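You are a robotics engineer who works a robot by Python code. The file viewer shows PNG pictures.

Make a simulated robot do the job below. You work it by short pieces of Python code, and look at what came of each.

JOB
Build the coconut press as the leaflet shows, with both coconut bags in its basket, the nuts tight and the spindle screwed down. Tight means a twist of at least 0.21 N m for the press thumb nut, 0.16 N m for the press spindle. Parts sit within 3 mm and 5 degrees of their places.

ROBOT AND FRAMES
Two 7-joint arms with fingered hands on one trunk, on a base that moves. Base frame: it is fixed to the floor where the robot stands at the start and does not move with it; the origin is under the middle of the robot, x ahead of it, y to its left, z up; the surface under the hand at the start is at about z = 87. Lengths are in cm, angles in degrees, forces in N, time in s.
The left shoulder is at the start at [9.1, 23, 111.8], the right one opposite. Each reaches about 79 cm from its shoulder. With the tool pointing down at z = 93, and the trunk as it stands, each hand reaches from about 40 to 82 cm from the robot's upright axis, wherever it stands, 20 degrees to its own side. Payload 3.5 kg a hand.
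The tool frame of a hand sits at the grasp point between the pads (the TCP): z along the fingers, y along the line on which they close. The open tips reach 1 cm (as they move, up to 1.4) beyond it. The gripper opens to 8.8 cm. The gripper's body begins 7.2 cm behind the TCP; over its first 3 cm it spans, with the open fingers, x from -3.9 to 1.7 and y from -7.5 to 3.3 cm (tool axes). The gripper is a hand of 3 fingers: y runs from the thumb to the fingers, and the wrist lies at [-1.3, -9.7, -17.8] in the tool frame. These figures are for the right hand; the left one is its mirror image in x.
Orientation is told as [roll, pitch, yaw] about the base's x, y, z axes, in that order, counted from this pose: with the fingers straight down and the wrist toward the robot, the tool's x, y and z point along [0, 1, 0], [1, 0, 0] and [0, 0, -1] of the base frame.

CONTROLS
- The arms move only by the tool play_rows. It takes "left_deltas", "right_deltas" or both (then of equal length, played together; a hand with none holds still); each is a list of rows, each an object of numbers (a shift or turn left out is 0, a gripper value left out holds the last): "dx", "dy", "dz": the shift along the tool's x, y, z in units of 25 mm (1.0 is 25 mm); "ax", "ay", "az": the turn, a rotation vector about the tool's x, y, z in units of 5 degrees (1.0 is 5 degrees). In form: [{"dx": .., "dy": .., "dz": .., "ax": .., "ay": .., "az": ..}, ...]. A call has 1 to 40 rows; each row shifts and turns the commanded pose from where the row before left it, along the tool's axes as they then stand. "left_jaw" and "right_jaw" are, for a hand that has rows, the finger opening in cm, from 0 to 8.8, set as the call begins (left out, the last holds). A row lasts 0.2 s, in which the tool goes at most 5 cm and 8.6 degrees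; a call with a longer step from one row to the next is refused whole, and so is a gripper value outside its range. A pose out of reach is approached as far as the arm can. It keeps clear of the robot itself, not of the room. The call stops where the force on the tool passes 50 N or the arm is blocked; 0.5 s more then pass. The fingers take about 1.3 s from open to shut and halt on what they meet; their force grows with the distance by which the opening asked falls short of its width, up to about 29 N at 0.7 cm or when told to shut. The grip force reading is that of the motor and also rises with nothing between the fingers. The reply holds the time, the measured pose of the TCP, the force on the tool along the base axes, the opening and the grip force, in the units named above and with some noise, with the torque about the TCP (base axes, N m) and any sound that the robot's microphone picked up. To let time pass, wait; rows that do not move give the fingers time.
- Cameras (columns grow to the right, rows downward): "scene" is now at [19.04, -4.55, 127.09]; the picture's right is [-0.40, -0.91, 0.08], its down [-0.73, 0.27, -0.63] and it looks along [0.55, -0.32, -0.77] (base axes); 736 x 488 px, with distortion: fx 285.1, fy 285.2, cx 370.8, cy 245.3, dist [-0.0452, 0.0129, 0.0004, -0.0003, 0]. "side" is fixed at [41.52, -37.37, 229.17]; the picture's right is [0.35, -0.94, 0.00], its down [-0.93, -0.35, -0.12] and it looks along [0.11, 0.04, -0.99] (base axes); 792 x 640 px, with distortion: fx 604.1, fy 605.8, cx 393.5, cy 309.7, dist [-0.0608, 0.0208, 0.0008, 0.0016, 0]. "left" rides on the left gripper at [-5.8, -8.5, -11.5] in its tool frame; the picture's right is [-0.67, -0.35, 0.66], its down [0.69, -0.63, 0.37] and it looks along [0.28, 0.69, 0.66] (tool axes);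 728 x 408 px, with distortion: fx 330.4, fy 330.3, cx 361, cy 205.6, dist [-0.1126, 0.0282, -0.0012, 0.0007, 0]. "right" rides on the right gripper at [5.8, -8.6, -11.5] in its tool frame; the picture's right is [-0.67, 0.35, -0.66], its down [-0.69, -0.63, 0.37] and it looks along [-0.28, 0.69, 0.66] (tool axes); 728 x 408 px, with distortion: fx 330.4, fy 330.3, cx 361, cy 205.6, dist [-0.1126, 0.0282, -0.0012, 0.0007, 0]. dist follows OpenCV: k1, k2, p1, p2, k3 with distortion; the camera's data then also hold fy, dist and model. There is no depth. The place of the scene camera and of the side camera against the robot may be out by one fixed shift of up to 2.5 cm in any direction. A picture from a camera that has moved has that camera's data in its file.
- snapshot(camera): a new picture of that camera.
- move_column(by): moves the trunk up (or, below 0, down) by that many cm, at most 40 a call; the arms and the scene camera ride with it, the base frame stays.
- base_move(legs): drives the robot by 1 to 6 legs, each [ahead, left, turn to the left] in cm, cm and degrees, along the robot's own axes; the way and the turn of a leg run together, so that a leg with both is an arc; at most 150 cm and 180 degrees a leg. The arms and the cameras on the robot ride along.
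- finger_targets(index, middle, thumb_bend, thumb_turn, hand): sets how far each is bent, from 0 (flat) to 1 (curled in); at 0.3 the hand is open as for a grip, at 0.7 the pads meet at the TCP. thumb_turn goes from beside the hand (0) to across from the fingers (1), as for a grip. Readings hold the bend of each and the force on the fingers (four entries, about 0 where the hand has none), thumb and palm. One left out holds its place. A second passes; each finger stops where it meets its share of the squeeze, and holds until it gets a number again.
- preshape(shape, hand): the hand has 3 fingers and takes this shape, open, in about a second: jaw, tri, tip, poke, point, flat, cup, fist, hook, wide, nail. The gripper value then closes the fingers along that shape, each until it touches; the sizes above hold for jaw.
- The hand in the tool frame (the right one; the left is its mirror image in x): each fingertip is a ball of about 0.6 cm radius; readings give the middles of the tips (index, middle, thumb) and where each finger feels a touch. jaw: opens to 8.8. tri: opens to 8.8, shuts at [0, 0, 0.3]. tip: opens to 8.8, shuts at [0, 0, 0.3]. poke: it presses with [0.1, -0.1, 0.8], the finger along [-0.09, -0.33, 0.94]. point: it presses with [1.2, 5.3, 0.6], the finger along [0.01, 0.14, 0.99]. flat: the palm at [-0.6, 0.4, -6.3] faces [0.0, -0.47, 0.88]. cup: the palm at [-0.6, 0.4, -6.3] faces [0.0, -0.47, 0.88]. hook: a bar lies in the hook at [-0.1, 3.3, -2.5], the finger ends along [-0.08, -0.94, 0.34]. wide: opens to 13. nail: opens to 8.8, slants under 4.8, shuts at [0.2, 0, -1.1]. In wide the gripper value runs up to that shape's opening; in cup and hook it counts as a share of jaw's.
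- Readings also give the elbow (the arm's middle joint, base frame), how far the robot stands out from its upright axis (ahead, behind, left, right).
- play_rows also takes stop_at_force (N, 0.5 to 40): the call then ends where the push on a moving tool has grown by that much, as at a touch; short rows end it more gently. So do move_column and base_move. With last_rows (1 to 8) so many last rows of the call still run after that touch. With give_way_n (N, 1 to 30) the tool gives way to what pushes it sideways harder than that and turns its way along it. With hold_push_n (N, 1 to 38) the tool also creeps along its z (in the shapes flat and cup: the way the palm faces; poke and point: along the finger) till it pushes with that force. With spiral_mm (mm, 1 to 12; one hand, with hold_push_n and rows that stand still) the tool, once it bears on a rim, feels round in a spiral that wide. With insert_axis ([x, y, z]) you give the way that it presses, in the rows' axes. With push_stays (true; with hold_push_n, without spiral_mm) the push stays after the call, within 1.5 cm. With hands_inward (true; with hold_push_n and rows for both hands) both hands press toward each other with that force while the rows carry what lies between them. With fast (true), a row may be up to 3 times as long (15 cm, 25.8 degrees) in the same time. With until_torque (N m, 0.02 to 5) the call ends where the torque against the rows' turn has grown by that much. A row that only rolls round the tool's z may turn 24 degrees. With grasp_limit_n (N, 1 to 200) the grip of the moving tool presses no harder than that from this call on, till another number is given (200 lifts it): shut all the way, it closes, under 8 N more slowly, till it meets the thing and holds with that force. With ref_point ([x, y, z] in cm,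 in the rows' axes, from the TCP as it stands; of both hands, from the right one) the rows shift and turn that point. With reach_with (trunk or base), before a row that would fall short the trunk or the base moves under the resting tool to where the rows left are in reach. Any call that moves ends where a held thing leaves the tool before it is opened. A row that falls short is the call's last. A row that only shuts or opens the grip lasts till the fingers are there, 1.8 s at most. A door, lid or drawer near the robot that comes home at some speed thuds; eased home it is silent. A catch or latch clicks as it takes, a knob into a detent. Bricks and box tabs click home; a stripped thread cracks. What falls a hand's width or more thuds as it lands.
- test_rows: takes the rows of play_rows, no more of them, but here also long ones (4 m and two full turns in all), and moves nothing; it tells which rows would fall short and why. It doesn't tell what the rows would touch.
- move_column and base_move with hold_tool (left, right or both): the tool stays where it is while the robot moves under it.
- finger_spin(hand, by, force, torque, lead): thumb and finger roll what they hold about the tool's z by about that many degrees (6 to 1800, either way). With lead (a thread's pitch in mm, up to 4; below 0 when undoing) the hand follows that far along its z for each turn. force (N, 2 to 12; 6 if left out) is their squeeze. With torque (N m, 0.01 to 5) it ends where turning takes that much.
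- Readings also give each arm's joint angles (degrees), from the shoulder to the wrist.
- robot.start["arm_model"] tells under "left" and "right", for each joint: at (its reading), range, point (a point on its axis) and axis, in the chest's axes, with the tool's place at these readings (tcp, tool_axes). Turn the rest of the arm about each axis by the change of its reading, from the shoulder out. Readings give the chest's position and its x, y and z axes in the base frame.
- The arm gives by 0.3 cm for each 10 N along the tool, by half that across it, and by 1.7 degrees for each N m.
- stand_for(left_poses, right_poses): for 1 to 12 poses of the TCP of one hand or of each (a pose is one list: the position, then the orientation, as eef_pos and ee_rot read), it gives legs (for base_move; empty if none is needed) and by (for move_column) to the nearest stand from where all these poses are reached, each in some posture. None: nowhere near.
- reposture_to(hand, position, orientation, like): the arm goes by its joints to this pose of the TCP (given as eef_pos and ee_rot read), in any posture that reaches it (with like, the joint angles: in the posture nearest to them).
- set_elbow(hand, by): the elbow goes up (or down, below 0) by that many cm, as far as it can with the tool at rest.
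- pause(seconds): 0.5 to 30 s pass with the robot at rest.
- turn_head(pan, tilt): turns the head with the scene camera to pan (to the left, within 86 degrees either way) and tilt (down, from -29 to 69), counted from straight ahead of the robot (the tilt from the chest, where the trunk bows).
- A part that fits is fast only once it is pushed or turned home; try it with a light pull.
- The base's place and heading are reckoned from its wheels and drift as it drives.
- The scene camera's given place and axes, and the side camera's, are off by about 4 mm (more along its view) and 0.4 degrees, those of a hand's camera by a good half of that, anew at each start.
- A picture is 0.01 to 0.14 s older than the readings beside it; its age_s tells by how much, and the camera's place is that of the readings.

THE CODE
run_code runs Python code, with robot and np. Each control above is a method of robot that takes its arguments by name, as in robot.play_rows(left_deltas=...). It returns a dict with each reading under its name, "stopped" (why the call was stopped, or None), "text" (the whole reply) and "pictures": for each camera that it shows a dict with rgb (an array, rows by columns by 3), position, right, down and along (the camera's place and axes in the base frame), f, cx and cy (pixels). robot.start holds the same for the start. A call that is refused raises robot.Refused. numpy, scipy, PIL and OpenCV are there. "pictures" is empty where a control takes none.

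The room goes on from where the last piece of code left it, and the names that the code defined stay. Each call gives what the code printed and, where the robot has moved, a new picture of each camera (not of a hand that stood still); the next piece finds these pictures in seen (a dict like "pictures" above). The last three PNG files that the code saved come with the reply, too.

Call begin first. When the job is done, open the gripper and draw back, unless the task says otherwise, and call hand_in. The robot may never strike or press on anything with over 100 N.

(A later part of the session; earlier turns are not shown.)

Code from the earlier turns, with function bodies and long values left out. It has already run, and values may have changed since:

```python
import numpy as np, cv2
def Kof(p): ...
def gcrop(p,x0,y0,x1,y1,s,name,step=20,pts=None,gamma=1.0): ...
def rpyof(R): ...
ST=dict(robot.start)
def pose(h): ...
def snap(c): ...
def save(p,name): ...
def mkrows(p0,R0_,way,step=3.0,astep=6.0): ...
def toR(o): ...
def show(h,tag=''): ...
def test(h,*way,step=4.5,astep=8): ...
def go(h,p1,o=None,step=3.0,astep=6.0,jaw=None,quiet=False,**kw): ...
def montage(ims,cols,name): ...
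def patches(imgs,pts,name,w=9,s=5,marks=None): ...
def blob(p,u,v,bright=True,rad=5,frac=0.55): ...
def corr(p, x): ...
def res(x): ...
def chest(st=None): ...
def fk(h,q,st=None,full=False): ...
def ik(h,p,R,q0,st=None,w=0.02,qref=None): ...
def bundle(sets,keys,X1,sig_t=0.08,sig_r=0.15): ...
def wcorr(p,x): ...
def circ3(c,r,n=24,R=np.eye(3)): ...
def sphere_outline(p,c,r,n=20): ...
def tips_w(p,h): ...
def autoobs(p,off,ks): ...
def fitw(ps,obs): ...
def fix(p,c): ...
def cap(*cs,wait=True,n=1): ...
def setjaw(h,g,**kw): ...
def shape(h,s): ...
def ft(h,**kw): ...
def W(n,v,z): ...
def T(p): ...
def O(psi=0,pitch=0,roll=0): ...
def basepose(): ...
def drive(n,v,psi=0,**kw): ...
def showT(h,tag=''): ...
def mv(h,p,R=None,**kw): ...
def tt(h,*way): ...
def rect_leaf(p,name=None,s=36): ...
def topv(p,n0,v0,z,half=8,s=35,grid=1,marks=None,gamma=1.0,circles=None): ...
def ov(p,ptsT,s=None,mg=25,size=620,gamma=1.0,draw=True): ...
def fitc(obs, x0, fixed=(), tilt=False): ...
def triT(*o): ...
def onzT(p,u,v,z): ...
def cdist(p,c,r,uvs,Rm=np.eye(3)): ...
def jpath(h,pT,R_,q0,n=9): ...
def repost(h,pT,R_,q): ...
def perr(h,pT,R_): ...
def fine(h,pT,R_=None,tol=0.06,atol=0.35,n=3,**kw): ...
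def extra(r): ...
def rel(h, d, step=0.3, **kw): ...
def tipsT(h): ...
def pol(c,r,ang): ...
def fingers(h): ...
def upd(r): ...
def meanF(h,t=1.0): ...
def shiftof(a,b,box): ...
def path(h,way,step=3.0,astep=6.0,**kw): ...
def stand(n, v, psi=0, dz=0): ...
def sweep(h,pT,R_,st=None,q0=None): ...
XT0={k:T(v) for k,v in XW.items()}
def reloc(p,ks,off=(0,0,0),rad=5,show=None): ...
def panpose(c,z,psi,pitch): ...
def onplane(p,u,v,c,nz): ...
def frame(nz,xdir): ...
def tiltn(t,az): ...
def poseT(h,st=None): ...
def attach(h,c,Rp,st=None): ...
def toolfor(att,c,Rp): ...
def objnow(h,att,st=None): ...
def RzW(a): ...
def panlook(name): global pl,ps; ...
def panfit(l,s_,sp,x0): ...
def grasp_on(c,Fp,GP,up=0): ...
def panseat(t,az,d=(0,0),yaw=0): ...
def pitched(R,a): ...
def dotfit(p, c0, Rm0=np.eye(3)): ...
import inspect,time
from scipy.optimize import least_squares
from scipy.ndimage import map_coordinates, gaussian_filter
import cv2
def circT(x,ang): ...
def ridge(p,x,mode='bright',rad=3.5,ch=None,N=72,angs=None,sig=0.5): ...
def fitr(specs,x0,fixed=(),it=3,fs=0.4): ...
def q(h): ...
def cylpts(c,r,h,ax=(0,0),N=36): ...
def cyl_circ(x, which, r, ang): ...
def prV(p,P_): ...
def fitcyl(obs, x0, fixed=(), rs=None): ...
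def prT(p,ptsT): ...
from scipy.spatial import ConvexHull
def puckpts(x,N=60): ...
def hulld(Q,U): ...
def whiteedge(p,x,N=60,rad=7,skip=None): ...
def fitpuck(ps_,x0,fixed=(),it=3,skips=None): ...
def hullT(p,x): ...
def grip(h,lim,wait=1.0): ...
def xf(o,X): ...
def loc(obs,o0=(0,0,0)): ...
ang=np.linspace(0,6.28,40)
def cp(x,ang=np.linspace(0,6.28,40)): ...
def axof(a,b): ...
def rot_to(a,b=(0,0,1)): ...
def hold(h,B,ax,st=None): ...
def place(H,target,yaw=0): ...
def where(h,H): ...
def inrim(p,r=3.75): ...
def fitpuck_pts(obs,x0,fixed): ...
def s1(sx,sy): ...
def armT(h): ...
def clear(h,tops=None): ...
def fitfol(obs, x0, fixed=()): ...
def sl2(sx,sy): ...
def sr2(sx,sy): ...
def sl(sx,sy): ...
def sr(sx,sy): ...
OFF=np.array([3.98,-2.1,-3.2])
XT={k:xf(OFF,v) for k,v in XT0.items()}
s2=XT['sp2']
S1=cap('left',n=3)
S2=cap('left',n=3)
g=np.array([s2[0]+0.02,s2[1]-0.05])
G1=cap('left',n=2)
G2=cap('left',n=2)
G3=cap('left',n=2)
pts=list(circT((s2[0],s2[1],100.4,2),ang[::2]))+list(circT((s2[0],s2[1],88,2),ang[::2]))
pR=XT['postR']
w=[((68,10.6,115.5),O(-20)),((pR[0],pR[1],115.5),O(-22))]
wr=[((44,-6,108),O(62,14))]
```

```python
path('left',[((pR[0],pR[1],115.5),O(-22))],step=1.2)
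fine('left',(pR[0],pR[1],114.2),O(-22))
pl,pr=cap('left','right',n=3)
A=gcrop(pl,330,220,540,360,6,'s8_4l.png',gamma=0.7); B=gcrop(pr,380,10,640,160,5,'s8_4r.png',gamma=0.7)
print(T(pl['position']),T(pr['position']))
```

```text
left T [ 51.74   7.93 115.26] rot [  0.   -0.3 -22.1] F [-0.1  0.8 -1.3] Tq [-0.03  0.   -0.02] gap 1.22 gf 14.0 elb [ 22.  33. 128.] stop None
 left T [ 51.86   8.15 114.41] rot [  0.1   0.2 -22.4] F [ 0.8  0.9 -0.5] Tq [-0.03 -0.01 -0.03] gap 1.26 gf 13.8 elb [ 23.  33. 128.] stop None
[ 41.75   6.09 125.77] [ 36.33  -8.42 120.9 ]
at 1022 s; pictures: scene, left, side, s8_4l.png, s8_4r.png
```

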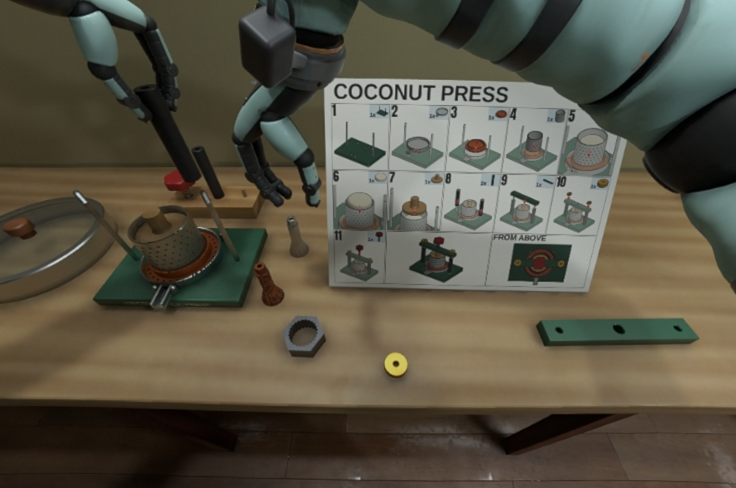

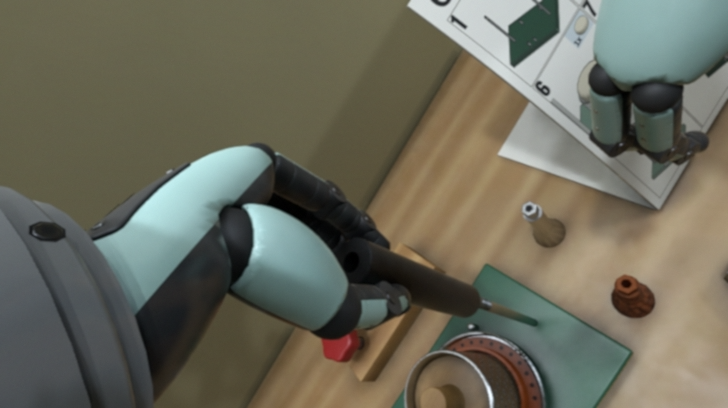

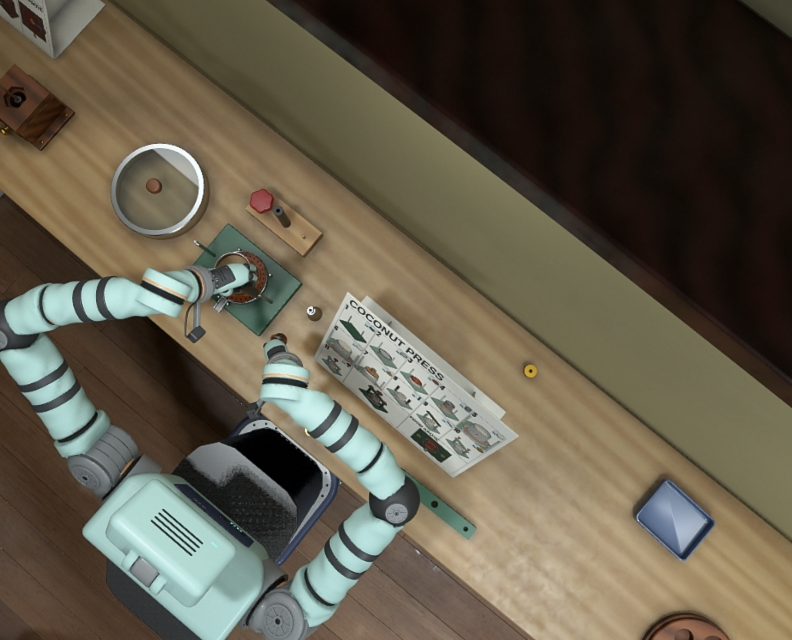

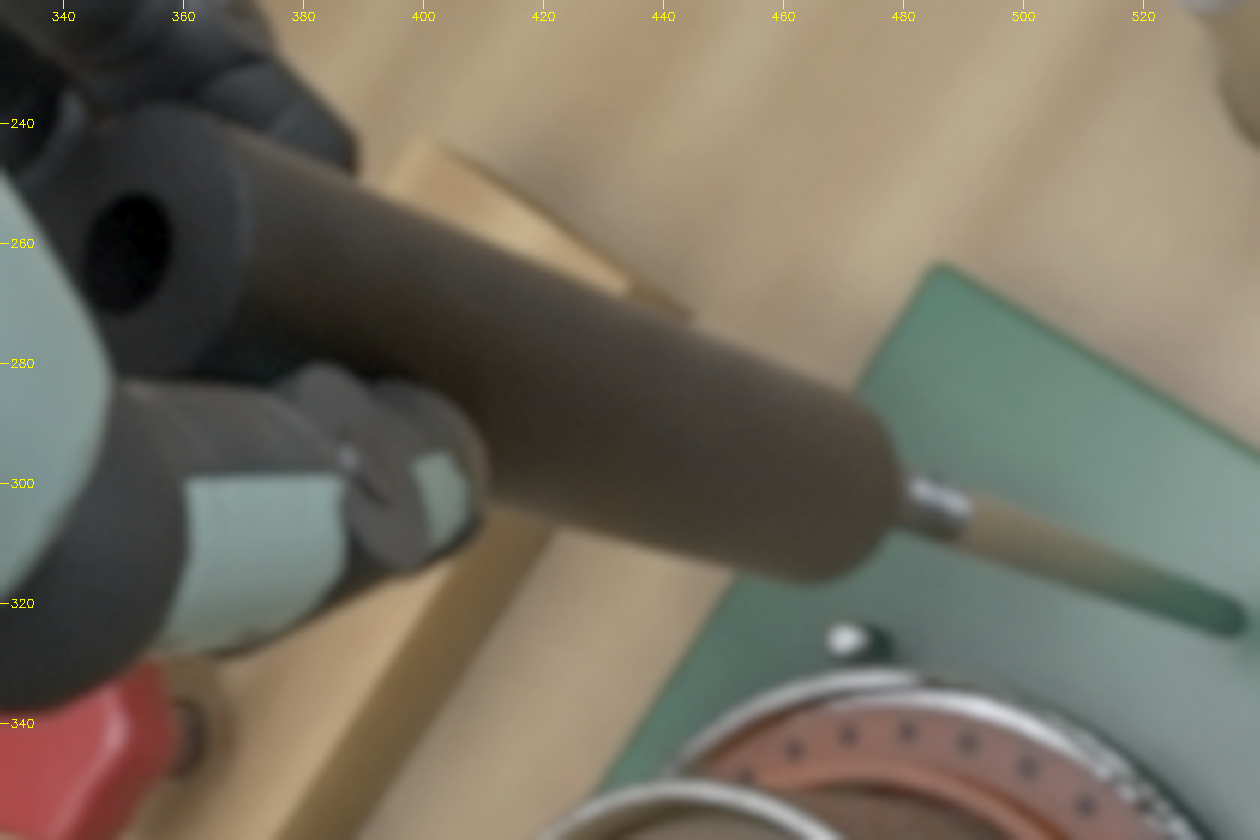

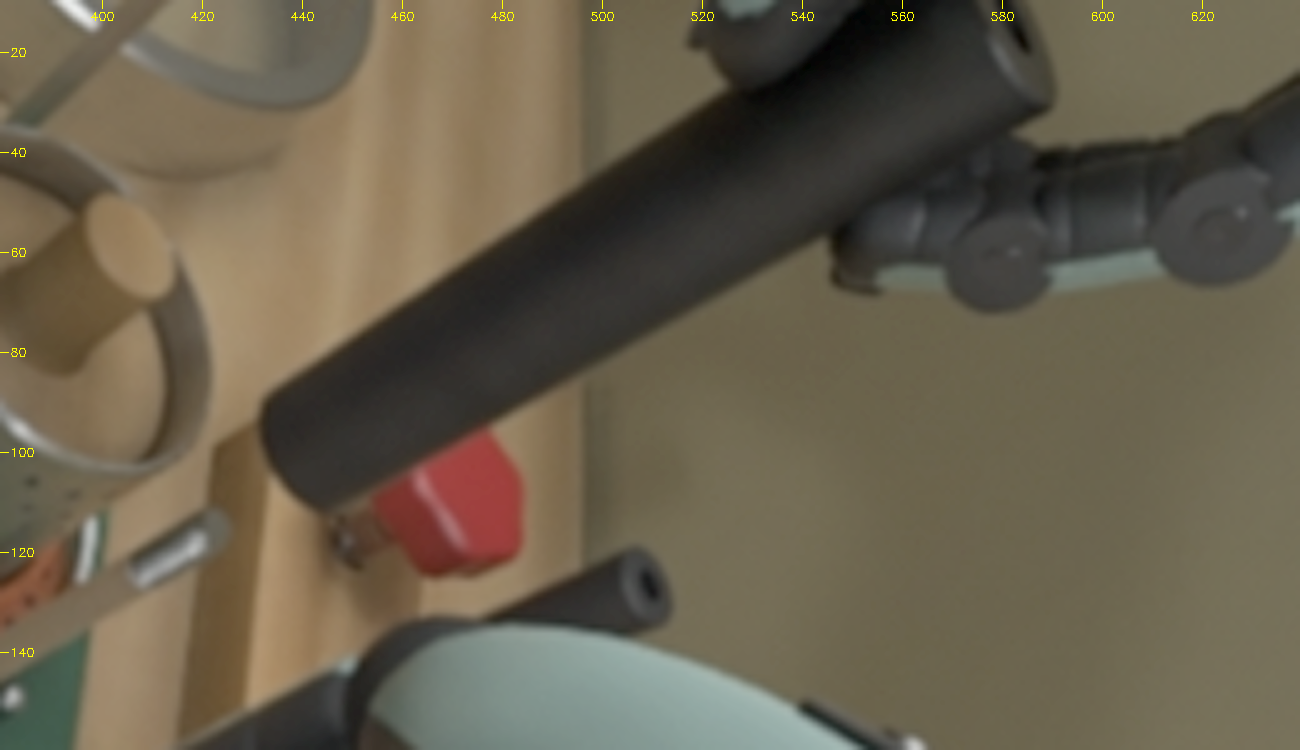

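```python
def rodpts(x,t0=0,t1=1,N=90):
    # x: n,v,z (foot), a,b lean, L, r
    a=axof(x[3],x[4]); e1=np.cross([0,1,0],a); e1/=np.linalg.norm(e1); e2=np.cross(a,e1); t=np.linspace(0,2*np.pi,N,endpoint=False)
    C=x[6]*(np.outer(np.cos(t),e1)+np.outer(np.sin(t),e2)); b=np.array(x[:3])
    return np.concatenate([b+a*x[5]*t0+C,b+a*x[5]*t1+C])
def rodsamples(p,x,ts,ends=(0,)):
    a=axof(x[3],x[4]); b=np.array(x[:3]); cam=T(p['position']); out=[]
    for t in ts:
        c=b+a*x[5]*t; d=c-cam; d-=a*(d@a); D=np.linalg.norm(d); d/=D; s=np.cross(a,d); k=x[6]/D
        for sg in (1,-1): out.append((c,-k*d+sg*np.sqrt(1-k*k)*s,'s'))
    for e in ends:
        c=b+a*x[5]*e; d=c-cam; h=d@a; d-=a*h; d/=np.linalg.norm(d); s=np.cross(a,d)
        near=(e==0 and h<0) or (e==1 and h>0)
        for ph in np.radians(np.arange(-66,67,12)): out.append((c,(-1 if near else 1)*d*np.cos(ph)+s*np.sin(ph),'e'))
    P0=np.array([c+x[6]*m for c,m,k in out]); tang=np.array([a if k=='s' else np.cross(a,m) for c,m,k in out])
    U=prT(p,P0); Tn=prT(p,P0+0.02*tang)-U; Tn/=np.linalg.norm(Tn,axis=1)[:,None]; Nn=np.stack([Tn[:,1],-Tn[:,0]],1)
    Nn*=np.sign(((U-prT(p,np.array([c for c,m,k in out])))*Nn).sum(1))[:,None]
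    return U,Nn
def rodedges(p,x,ts,ends,mode,rad,skip=None):
    U,Nn=rodsamples(p,x,ts,ends); im=gaussian_filter(p['rgb'].astype(float),(0.5,0.5,0)); s=np.arange(-rad,rad+.01,0.1); E=[]; ok=[]
    for u,m in zip(U,Nn):
        Q=u+np.outer(s,m); good=Q.min()>1 and Q[:,0].max()<im.shape[1]-2 and Q[:,1].max()<im.shape[0]-2 and not(skip and skip(*u))
        j=0
        if good:
            G=np.stack([np.gradient(map_coordinates(im[...,c],[Q[:,1],Q[:,0]],order=1)) for c in range(3)],1); G=gaussian_filter(G,(4,0))
            f=G.mean(1) if mode=='rise' else (-G.mean(1) if mode=='fall' else np.linalg.norm(G,axis=1))
            j=int(np.argmax(f)); good=2<j<len(s)-3 and f[j]>0.25
        E.append(u+s[j]*m); ok.append(good)
    return np.array(E),np.array(ok)
def fitrod(specs,x0,fixed=(),rads=(5,3,2),verbose=True):
    x=np.array(x0,float); free=[i for i in range(7) if i not in fixed]
    for rad in rads:
        E=[rodedges(s['p'],x,s['ts'],s.get('ends',()),s.get('mode','rise'),rad*s.get('k',1),s.get('skip')) for s in specs]
        def res(y):
            xx=x.copy(); xx[free]=y; o=[]
            for s,(e,ok) in zip(specs,E):
                U,Nn=rodsamples(s['p'],xx,s['ts'],s.get('ends',())); o.append((((e-U)*Nn).sum(1))[ok])
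            return np.concatenate(o)
        r=least_squares(res,x[free]+1e-3,loss='cauchy',f_scale=0.4); x[free]=r.x
    if verbose: print('rod',np.round(x,2),[int(ok.sum()) for e,ok in E],'med',round(float(np.median(np.abs(r.fun))),2))
    return x
def rodov(p,xs,size=750,mg=15,gamma=0.7,trange=None):
    pts=[]
    for x in xs:
        P_=rodpts(x,N=24); H=ConvexHull(prT(p,P_)).vertices
        for i,j in zip(H,np.roll(H,-1)):
            n=max(1,int(np.linalg.norm(P_[i]-P_[j])/0.8)); pts+=[P_[i]+(P_[j]-P_[i])*k/n for k in range(n)]
    return ov(p,pts,size=size,mg=mg,gamma=gamma)
p,R=poseT('left')
def fittube(pl,pr,x0,fixed=()):
    return fitrod([dict(p=pl,ts=np.linspace(0.03,0.5,12),ends=(0,)),dict(p=pr,ts=np.linspace(0.03,0.65,14),ends=(0,))],x0,fixed)
def fitpost(pics,c,fixed=(2,3,4,5),r=0.4,t0=0.35,t1=0.97,ends=()):
    return fitrod([dict(p=p_,ts=np.linspace(t0,t1,16),mode='any',k=0.6,ends=ends) for p_ in pics],[c[0],c[1],88.85,0,0,14.39,r],fixed)
t0=time.time()
xt=fittube(pl,pr,[p[0]-0.1,p[1]+0.1,p[2]-9,0,0,10.7,1.1],fixed=(5,))
xq=fitpost([pl,pr],pR); print(time.time()-t0,p)
print('top hole',triT((pl,351,261.5),(pr,583,16.5)))
xq2=xq.copy(); xq2[2]=97; xq2[5]=6.24
montage([rodov(pl,[xt,xq2]),rodov(pr,[xt,xq2])],2,'s8_5.png')
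```

```text
rod [ 51.63   8.23 105.52   0.73   0.95  10.7    1.07] [32, 40] med 0.2
rod [52.    8.1  88.85  0.    0.   14.39  0.38] [26, 25] med 0.28
0.9683363437652588 [ 51.84   8.13 114.44]
top hole (array([ 51.75,   8.3 , 116.09]), [0.11, 0.11])
at 1022 s; pictures: s8_5.png
```

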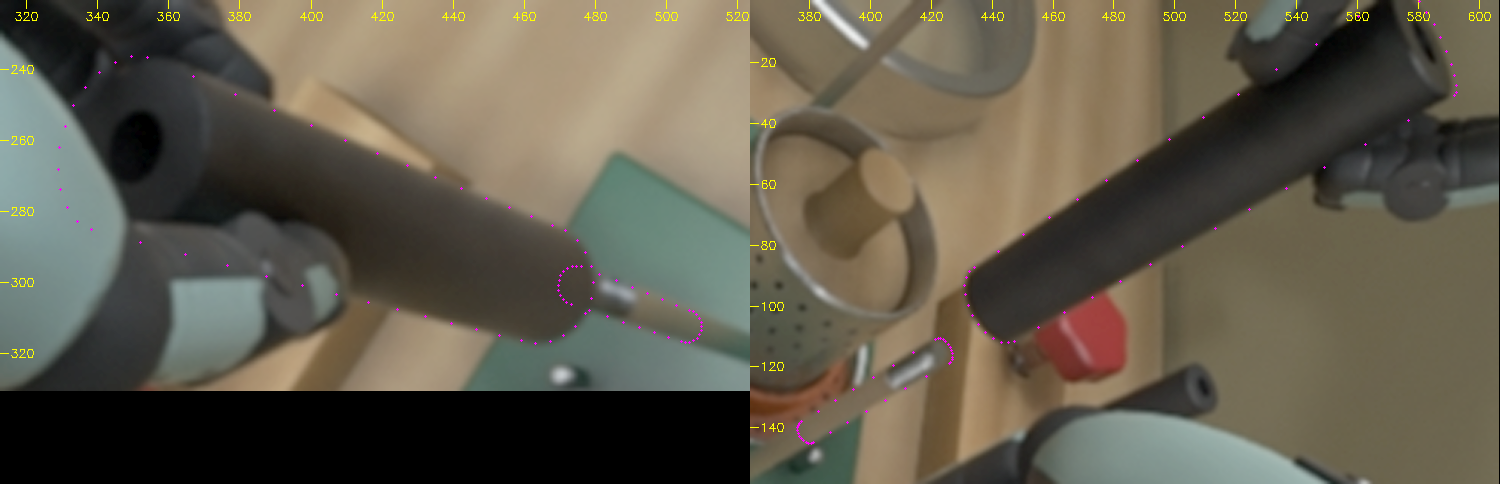

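```python
HT=hold('left',xt[:3],axof(xt[3],xt[4]))
w=[((50,12,116),O(-22)),((46,33,117),O(-30,5))]
print(tt('left',*w))
path('left',w,step=1.5,astep=3)
setjaw('right',0,grasp_limit_n=8)
KN=np.array([52.45,17.12])
w=[((45,4,110),O(40,5)),((KN[0],KN[1],108),O(25)),((KN[0],KN[1],102),O(25))]
print(tt('right',*w,((KN[0],KN[1],99),O(25))))
```

```text
every row is in reach
 left T [ 46.12  33.01 116.83] rot [ -0.1   5.  -29.6] F [ 0.7  0.1 -0.6] Tq [-0.05  0.03  0.  ] gap 1.34 gf 13.8 elb [ 14.  39. 121.] stop None
right hand would fall short: row 6, 7, 8 (row 6: the arm would meet the robot's body; short by 0.7 cm and 1.0 degrees; no clear posture reaches the last pose from here; it does with the base 7.1 cm ahead and 7.1 to the left; it does with the tool turned by [23.0, -19.0, 0.0] degrees about the base axes; with reach_with the robot looks for a place from which the rows are in reach)
at 1027 s; pictures: scene, right, left, side
```

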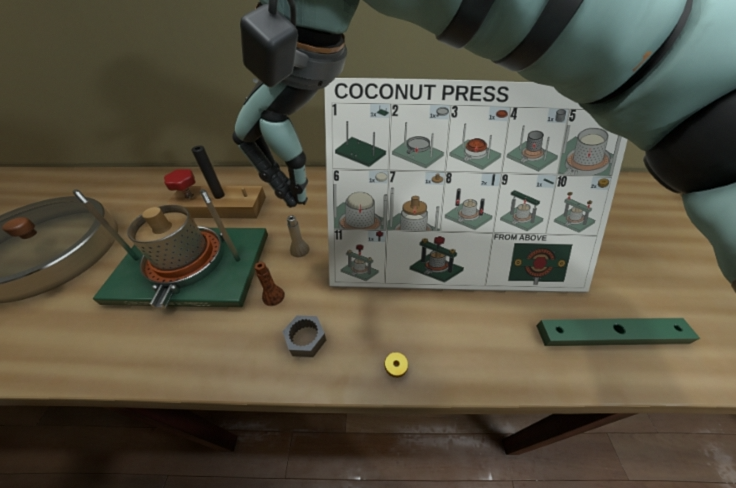

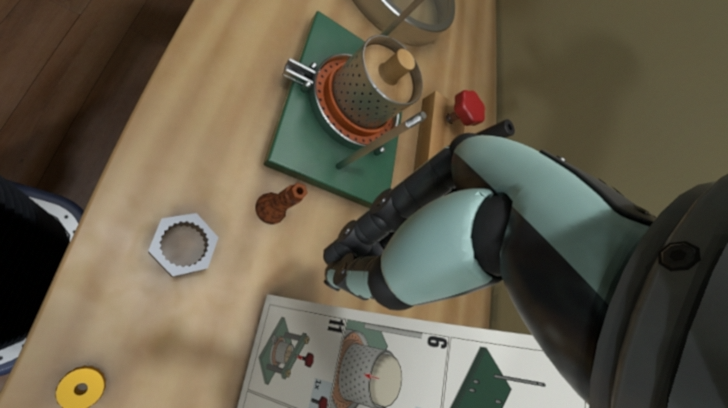

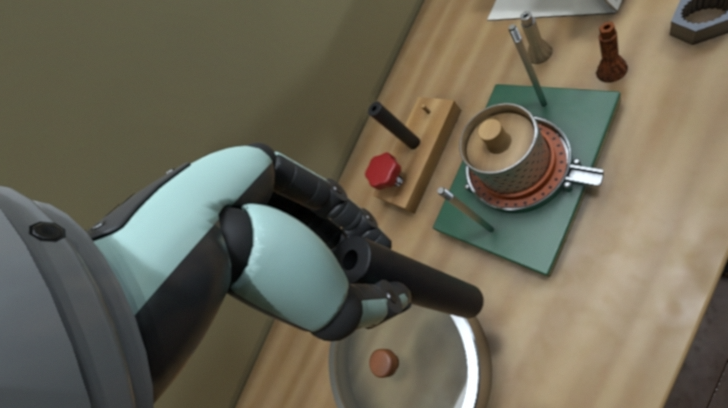

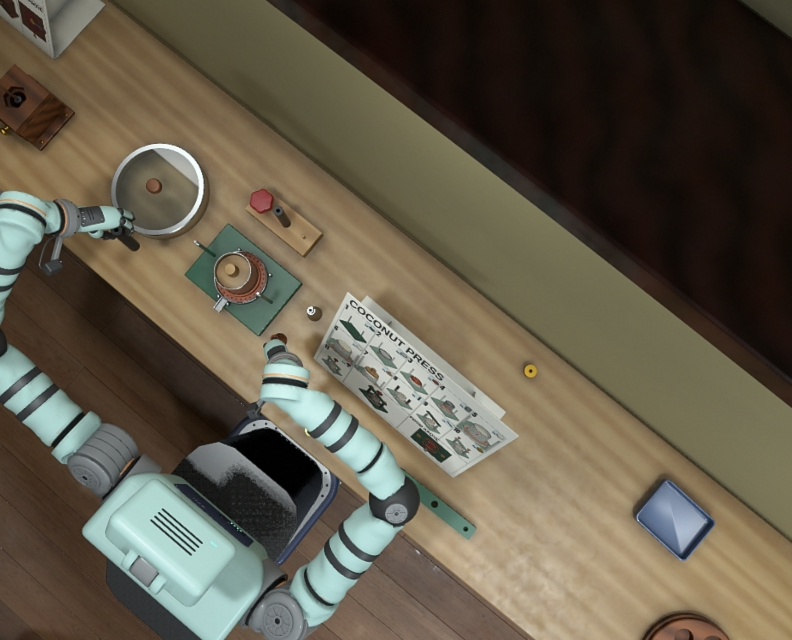

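```python
path('right',[((40,-20,110),O(40,8))],step=2.5)
path('left',[((44,14,117),O(-25,5))],step=1.5)
drive(-2.5,10,-3.2,stop_at_force=12)
path('left',[((46,33,116),O(-30,5))],step=1.5)
path('right',[((43,-2,109),O(52,10))],step=2)
print(q('left'),q('right'))
pl,pr=cap('left','right',n=3)
xq=fitpost([pl,pr],pR)
pts=[XT[k] for k in XT]
montage([ov(pl,pts,size=750),ov(pr,pts,size=750)],2,'s8_6.png')
```

```text
right T [ 39.97 -20.03 109.82] rot [-0.2  7.9 39.6] F [-0.   0.4 -0.6] Tq [-0.01  0.01 -0.01] gap 0.0 gf 8.4 elb [ 30. -53. 120.] stop None
 left T [ 43.87  13.82 117.13] rot [  0.2   4.4 -25.3] F [-0.4  0.1 -0.3] Tq [-0.02 -0.03 -0.01] gap 1.23 gf 13.6 elb [ 17.  37. 125.] stop None
base [-2.61  9.45 -3.2 ] stop None out [48.6, 25.9, 56.7, 46.0]
 left T [ 45.99  32.9  115.95] rot [  0.3   4.9 -29.9] F [0.4 0.1 0.3] Tq [ 0.02 -0.   -0.02] gap 1.35 gf 13.7 elb [ 19.  56. 125.] stop None
 right T [ 43.13  -2.   109.  ] rot [ 0.1  9.9 51.9] F [ 0.1 -0.3  0. ] Tq [-0.02 -0.02 -0.01] gap 0.0 gf 7.8 elb [ 30. -32. 117.] stop None
[142.  93. -98. 108. 140. -89.  44.] [ 102.   61.  -50.  109.  133. -103.   52.]
rod [52.04  8.04 88.85  0.    0.   14.39  0.43] [16, 19] med 0.14
at 1043 s; pictures: scene, right, left, side, s8_6.png
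```

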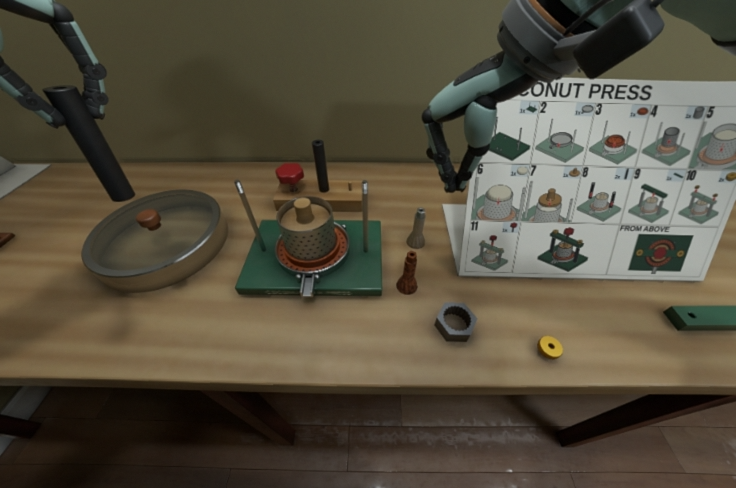

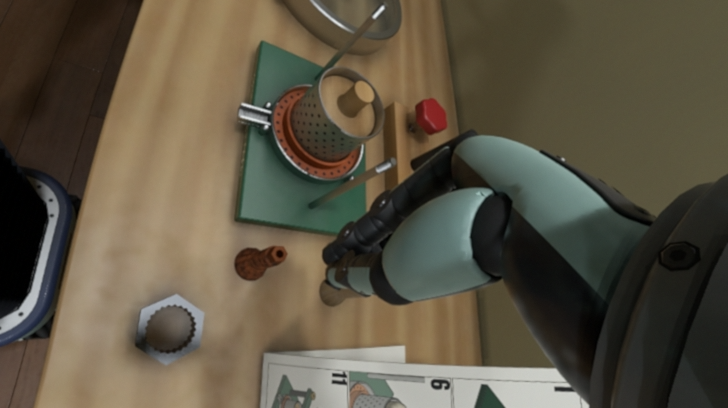

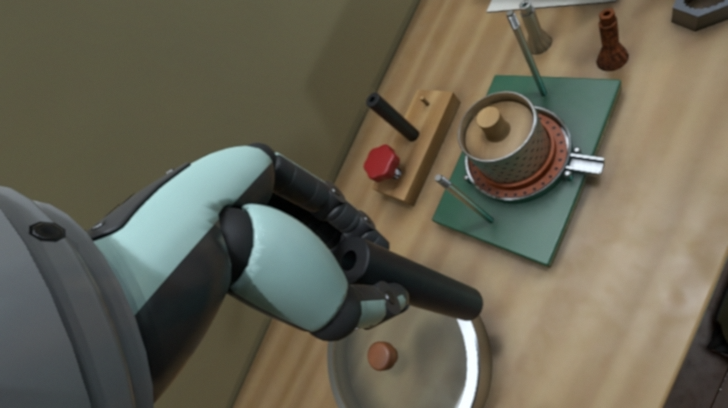

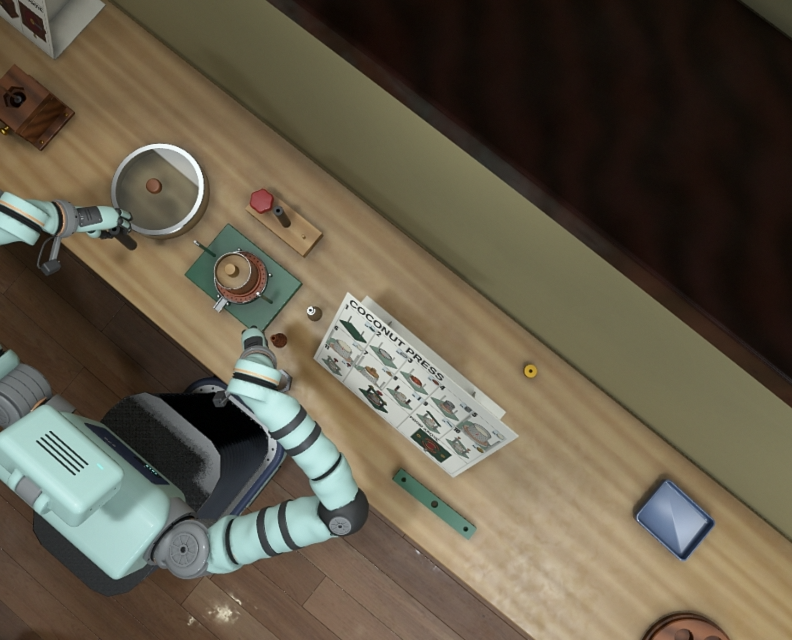

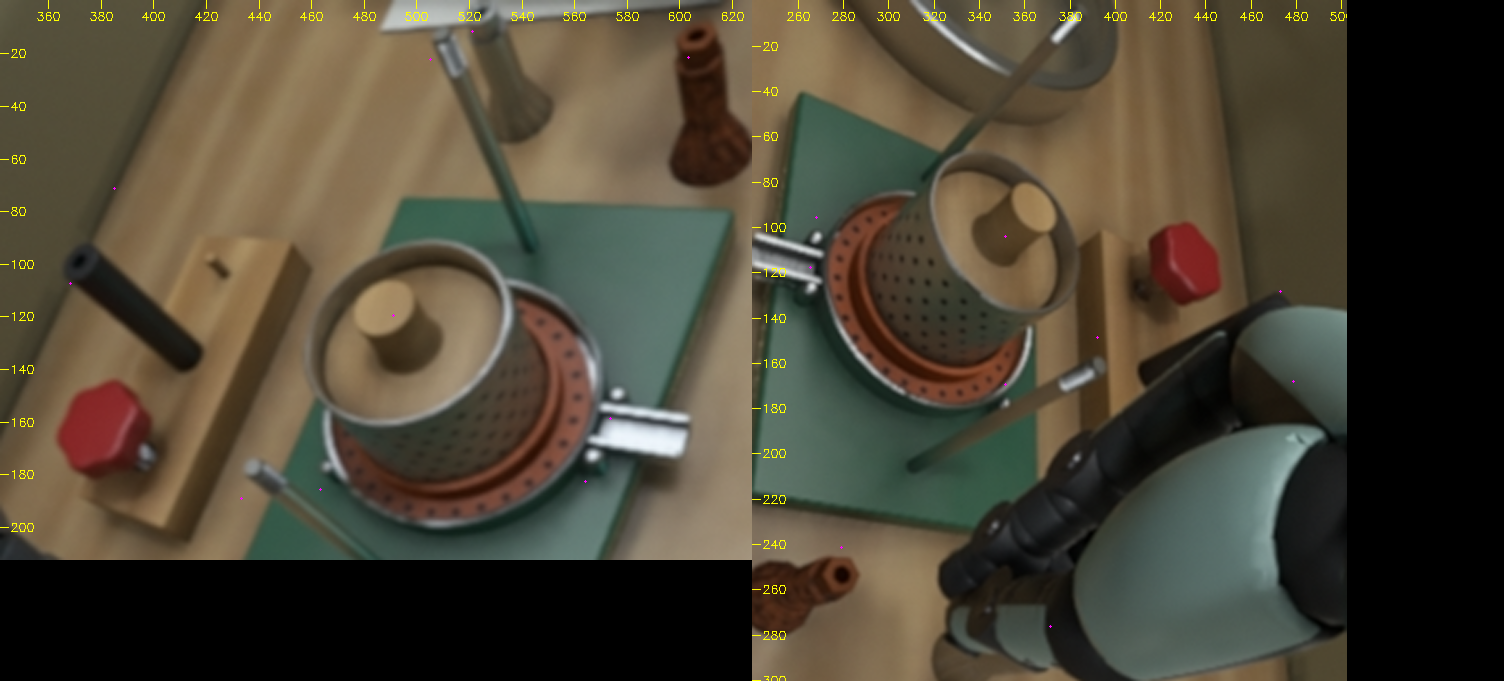

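```python
o=loc([(pl,'sp1',372.3,98.8),(pl,'postR',510,14.5),(pl,'postL',438.5,177.5),(pl,'brown',606.5,13),(pl,'pinFR',576.5,149.5),(pl,'pinFL',567.5,173),(pr,'postR',393,161),(pr,'brown',279.5,253.5),(pr,'pinFR',266,127),(pr,'pinFL',268.5,104.5)],OFF)
OFF=o; XT={k:xf(OFF,v) for k,v in XT0.items()}; pR=XT['postR']; pL=XT['postL']; print(pR,pL,(pR+pL)/2)
xq=fitpost([pl,pr],pR); xq=fitpost([pl,pr],pL)
print('postR top',triT((pl,510,14.5),(pr,393,161)))
print('postR foot',triT((pl,543.5,93),(pr,311.5,205)))
print('plate corner FR',triT((pl,620,80),(pr,235.5,220)),'FL',triT((pl,549,265),(pr,261,40.5)))
print('knob top',triT((pl,488,116.5),(pr,364.5,91)))
print('pinFR',triT((pl,*blob(pl,576.5,149.5,rad=3)),(pr,*blob(pr,266,127,rad=3))))
KN=triT((pl,488,116.5),(pr,364.5,91))[0]
w=[((45,4,110),O(40,5)),((KN[0],KN[1],108),O(20)),((KN[0],KN[1],102),O(20))]
print(tt('right',*w,((KN[0],KN[1],99),O(20))))
```

```text
loc [ 3.98 -3.24 -3.38] [1.1 2.7 1.  0.4 0.2 0.4 0.1 1.3 1.3 1.3]
[ 51.84   6.93 103.25] [ 52.94  24.58 103.23] [ 52.39  15.76 103.24]
rod [51.81  6.9  88.85  0.    0.   14.39  0.39] [23, 27] med 0.11
rod [53.08 24.59 88.85  0.    0.   14.39  0.33] [26, 16] med 0.14
postR top (array([ 51.85,   7.  , 103.09]), [0.11, 0.11])
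postR foot (array([51.8 ,  6.96, 89.18]), [0.08, 0.08])
plate corner FR (array([43.73,  4.6 , 88.39]), [0.1, 0.1]) FL (array([45.13, 27.58, 88.71]), [0.13, 0.13])
knob top (array([52.49, 16.16, 99.34]), [0.07, 0.07])
pinFR (array([45.59, 14.85, 90.77]), [0.02, 0.02])
every row is in reach
at 1046 s; pictures: scene, side
```

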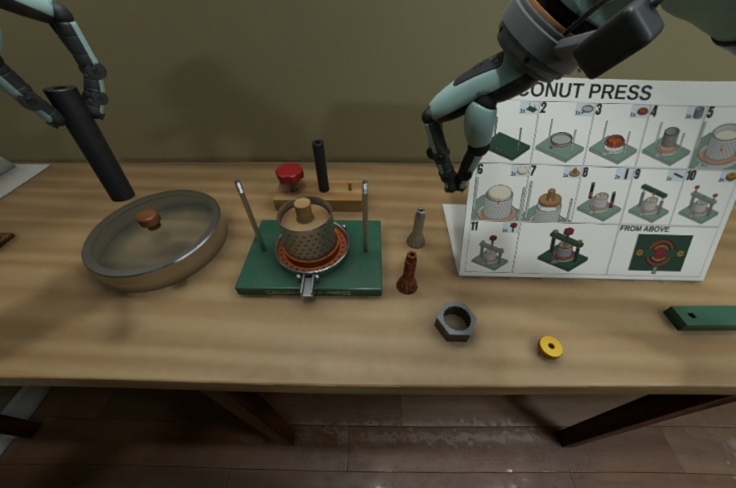

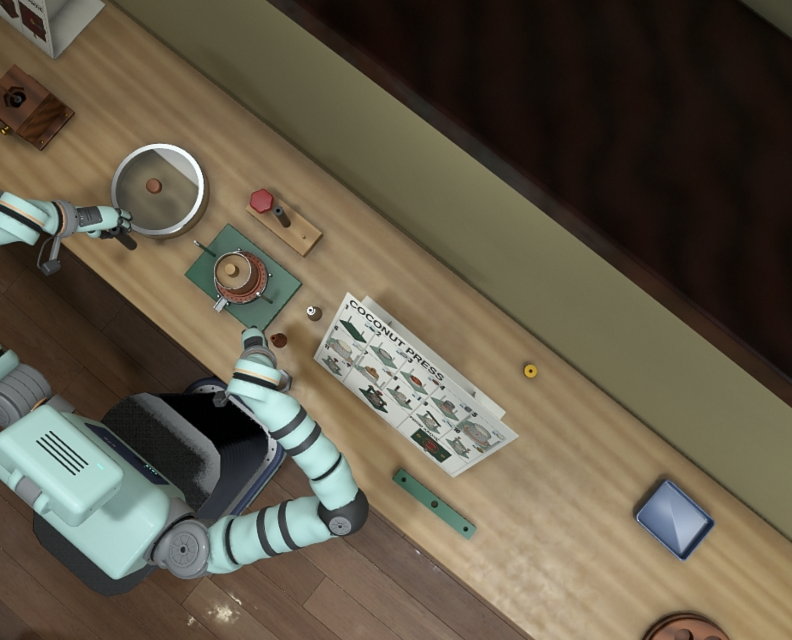

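```python
def touch(h,nv,z0,z1,R_,F=3,step=0.05):
    fine(h,(*nv,z0),R_,tol=0.1,n=2)
    rel(h,(0,0,z1-z0),step=step,stop_at_force=F)
    st=ST['stopped']; f=meanF(h,1.0)[0]; z=poseT(h)[0][2]; tz=np.min(tipsT(h)[:,2])
    print('TOUCH',bool(st),'tcp z',round(z,2),'Fz',f,'tip bottom',round(tz-0.6,2)); return z,f[2]
path('right',w[:2],step=2); print(tipsT('right')-poseT('right')[0])
k0=KN[:2]+np.array([-0.1,0.1])
touch('right',k0,101.3,99.5,O(20))
K0=cap('left',n=3)
for F in (8,16):
    r=robot.play_rows(right_deltas=[{}]*12,hold_push_n=F); upd(r); showT('right'); print(ST.get('right_mean force'))
K1=cap('left',n=3)
rel('right',(0,0,1.5),step=0.2)
touch('right',k0,101.0,99.2,O(20))
rel('right',(0,0,2),step=0.3)
K2=cap('left',n=3)
pts=circT((*KN[:2],98,5),ang)
montage([ov(K,pts,size=550,draw=False) for K in (K0,K1,K2)],3,'s7_11.png')
```

```text
right T [ 52.62  16.45 107.83] rot [-0.2  0.  20.3] F [-0.  -0.9  0.6] Tq [-0.02 -0.02  0.01] gap 0.0 gf 8.3 elb [ 35. -15. 119.] stop None
[[ 0.07  0.56 -0.33]
 [ 0.52 -0.76 -0.34]
 [-0.34 -0.2  -0.31]]
 right T [ 52.29  16.17 101.26] rot [-0.4  0.1 19.8] F [ 0.   0.9 -0.2] Tq [-0.02  0.02  0.02] gap 0.0 gf 7.8 elb [ 35. -16. 116.] stop None
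  >> stopped in row 19 (right hand): the force on the tool changed by as much as was asked; the commanded pose now lies on the row's line, as far along as the tool got
 right T [ 52.33  16.23 100.51] rot [-0.4  0.1 19.8] F [-0.7  0.7  0. ] Tq [-0.01 -0.01  0.02] gap 0.0 gf 5.4 elb [ 36. -16. 116.] stop stopped in row 19 (right hand): the force on the tool changed by as much as was asked; the commanded pose now lies on the row's line, as far along as the tool got
TOUCH True tcp z 100.53 Fz [0.16 0.47 1.4 ] tip bottom 99.6
 right T [ 52.31  16.25 100.41] rot [-0.4  0.  19.8] F [-0.3 -0.5  9.6] Tq [-0.09  0.04  0.02] gap 0.0 gf 5.2 elb [ 36. -16. 115.] stop None
[0.04, -0.26, 7.29]
 right T [ 52.1   16.31 100.32] rot [-0.2  0.3 19.9] F [ 0.1 -0.9 16.5] Tq [0.02 0.02 0.01] gap 0.0 gf 8.3 elb [ 36. -16. 115.] stop None
[-0.13, -0.15, 14.7]
 right T [ 52.29  16.33 101.01] rot [-0.2  0.6 19.8] F [-0.1  0.6 -0.2] Tq [ 0.    0.   -0.01] gap 0.0 gf 8.4 elb [ 36. -16. 116.] stop None
 right T [ 52.5   16.41 101.13] rot [ 0.1 -0.5 19.9] F [0.3 0.1 0.2] Tq [-0.03  0.02  0.01] gap 0.0 gf 8.2 elb [ 35. -16. 116.] stop None
  >> stopped in row 15 (right hand): the force on the tool changed by as much as was asked; the commanded pose now lies on the row's line, as far along as the tool got
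 right T [ 52.42  16.35 100.51] rot [ 0.1 -0.5 19.9] F [-0.9  0.8  0.8] Tq [ 0.03 -0.   -0.01] gap 0.0 gf 8.3 elb [ 36. -16. 115.] stop stopped in row 15 (right hand): the force on the tool changed by as much as was asked; the commanded pose now lies on the row's line, as far along as the tool got
TOUCH True tcp z 100.52 Fz [-0.66 -0.22  1.7 ] tip bottom 99.61
 right T [ 52.36  16.48 102.57] rot [ 0.1 -0.5 19.9] F [-0.2  0.2 -0.2] Tq [0.02 0.02 0.01] gap 0.0 gf 7.9 elb [ 35. -16. 117.] stop None
at 1079 s; pictures: scene, right, side, s7_11.png
```

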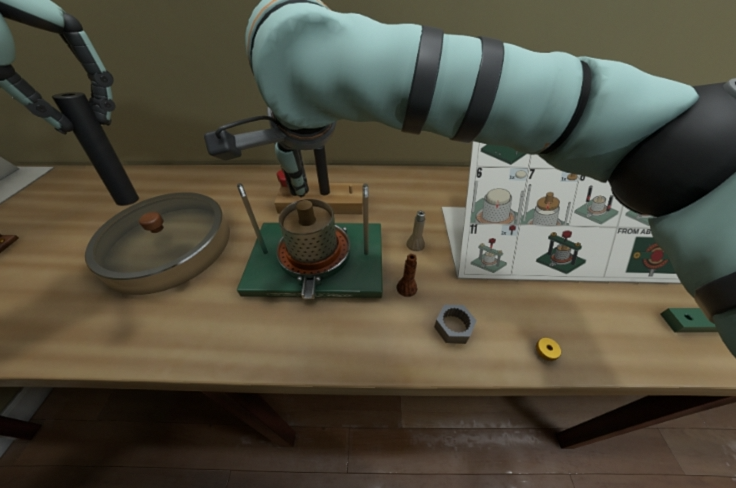

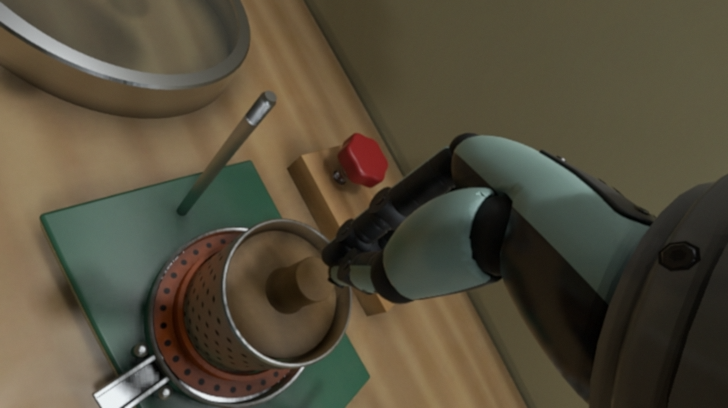

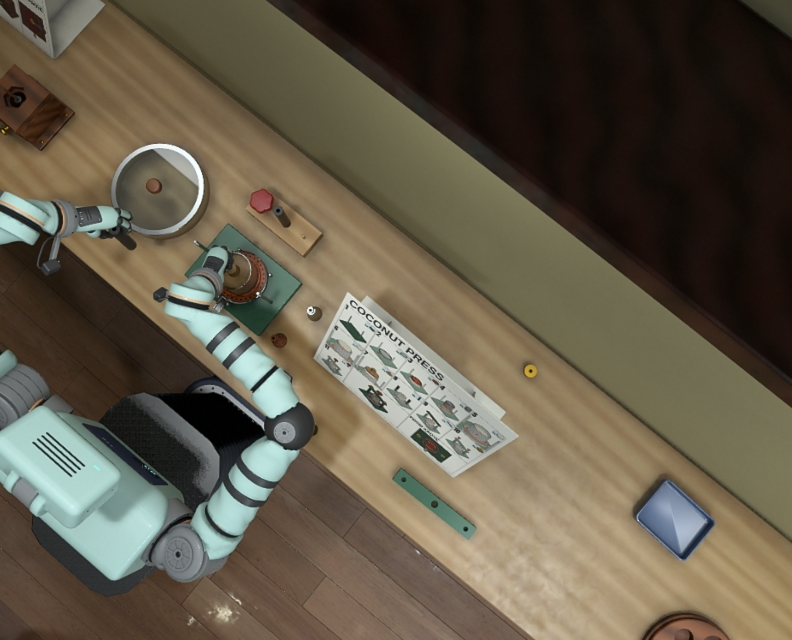

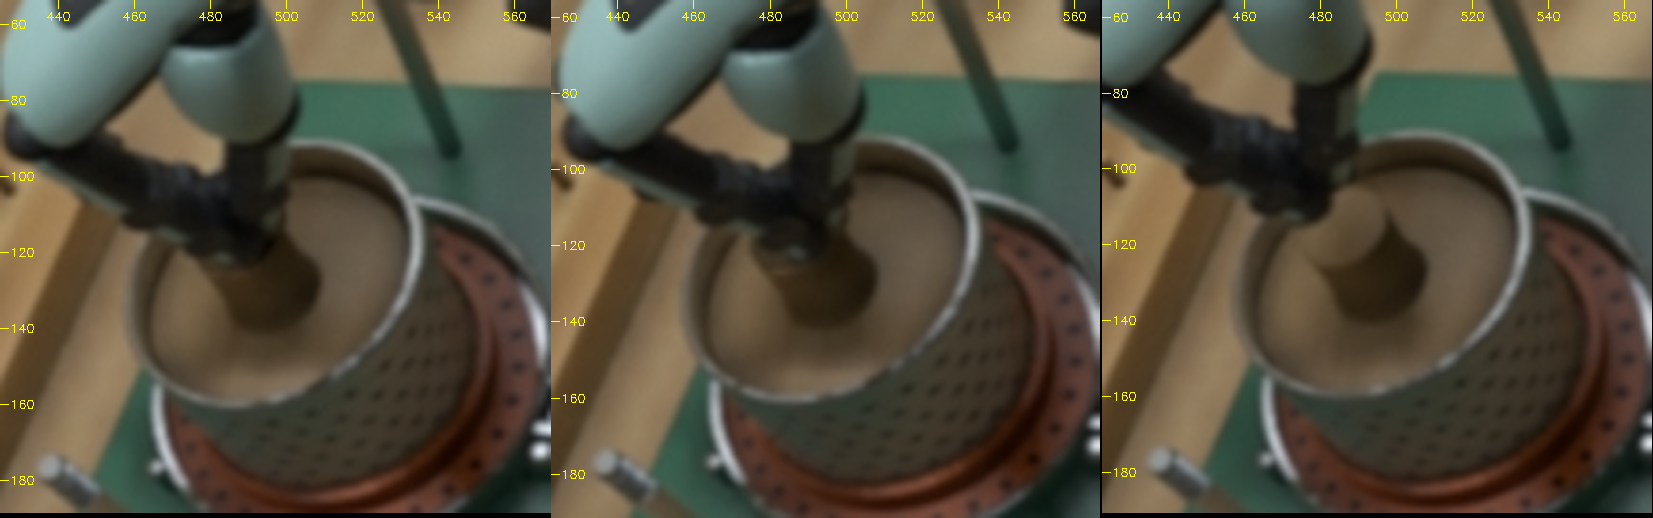

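```python
path('right',[((50,14,110),O(20)),((42,-10,110),O(10,10))],step=2.5)
setjaw('right',8.8)
# leaflet plane from corners
LBL=xf(OFF,[43.4,-5,87]); print(LBL)
w=[((41,-29,99),O(5,22))]
print(tt('right',*w))
path('right',w,step=2); print(q('right'))
LA=cap('right',n=6); print(T(LA['position']))
```

```text
right T [ 42.07 -10.14 110.  ] rot [-0.1 10.1  9.9] F [ 0.   0.2 -0.3] Tq [-0.01  0.02  0.02] gap 0.0 gf 8.1 elb [ 23. -37. 122.] stop None
[45.97 -7.9  87.  ]
every row is in reach
 right T [ 40.78 -28.92  98.96] rot [ 0.1 22.   5.1] F [-0.1  0.9  0.2] Tq [-0.01  0.01  0.03] gap 8.2 gf 0.0 elb [ 12. -43. 118.] stop None
[ 83. 100. -62. 113. 126. -92.  54.]
[ 36.7  -23.81 112.54]
at 1093 s; pictures: scene, right, side
```

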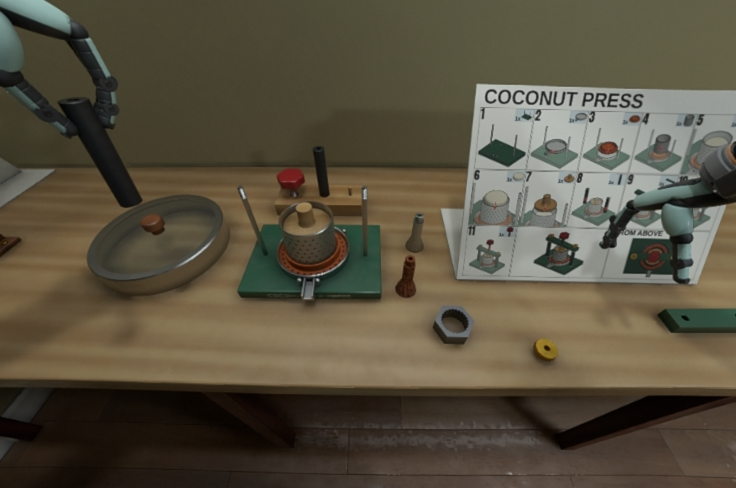

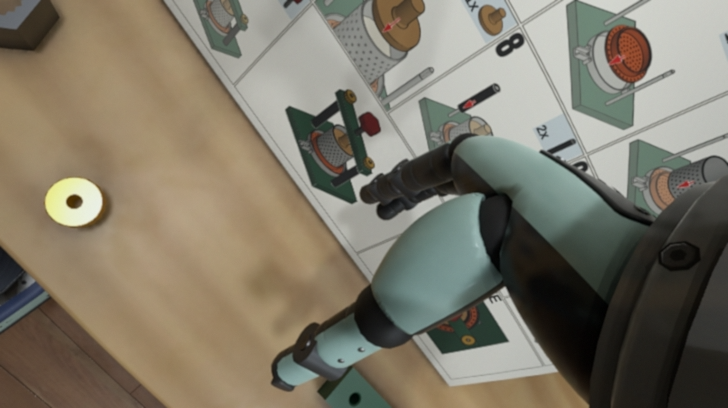

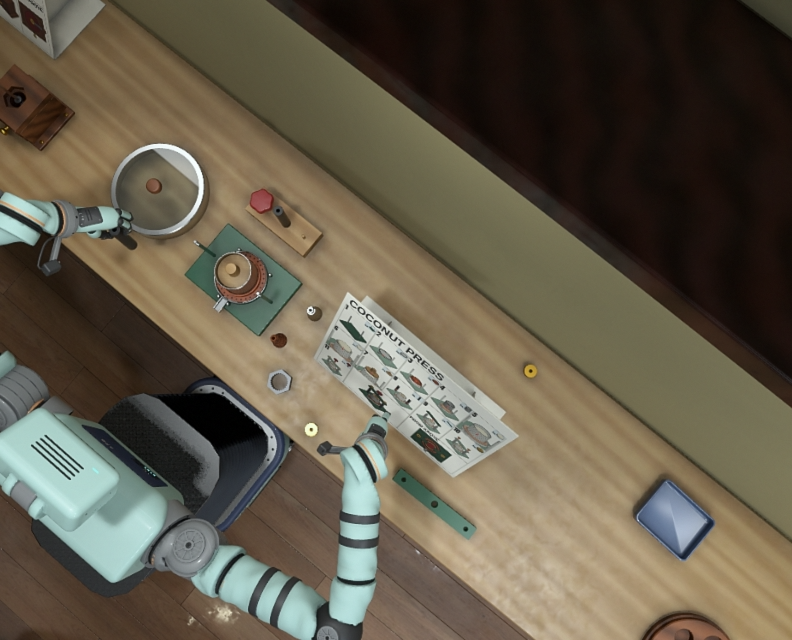

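```python
from PIL import Image
path('right',[((44,-35,105),O(5,28))],step=1.5)
LB=cap('right',n=6); print(T(LB['position']))
BL=np.array([47.1,-8.5,87.1]); TL=np.array([62.85,-9.65,113.3]); up=(TL-BL)/np.linalg.norm(TL-BL); hh=np.array([-0.059,-0.998,0])
def leaf(p,s0,s1,t0,t1,k=60):
    s=np.arange(s0,s1,1/k); t=np.arange(t1,t0,-1/k); S_,T_=np.meshgrid(s,t)
    X=BL+S_[...,None]*hh+T_[...,None]*up; U=prT(p,X.reshape(-1,3)).reshape(*S_.shape,2).astype(np.float32)
    im=cv2.remap(np.asarray(p['rgb']).astype(np.uint8),U[...,0],U[...,1],cv2.INTER_CUBIC)
    return np.clip((im/255.)**0.8*290,0,255).astype(np.uint8)
Image.fromarray(leaf(LA,12,26,0,10,90)).save('lf_a.png'); Image.fromarray(leaf(LB,15,35,8,19,70)).save('lf_b.png')
```

```text
right T [ 44.06 -35.25 104.93] rot [ 0.2 28.   5.1] F [-0.6 -0.2 -0.4] Tq [-0.02  0.02  0.03] gap 8.2 gf 0.0 elb [ 16. -42. 118.] stop None
[ 41.44 -29.74 118.83]
at 1095 s; pictures: scene, right, side, lf_a.png, lf_b.png
```

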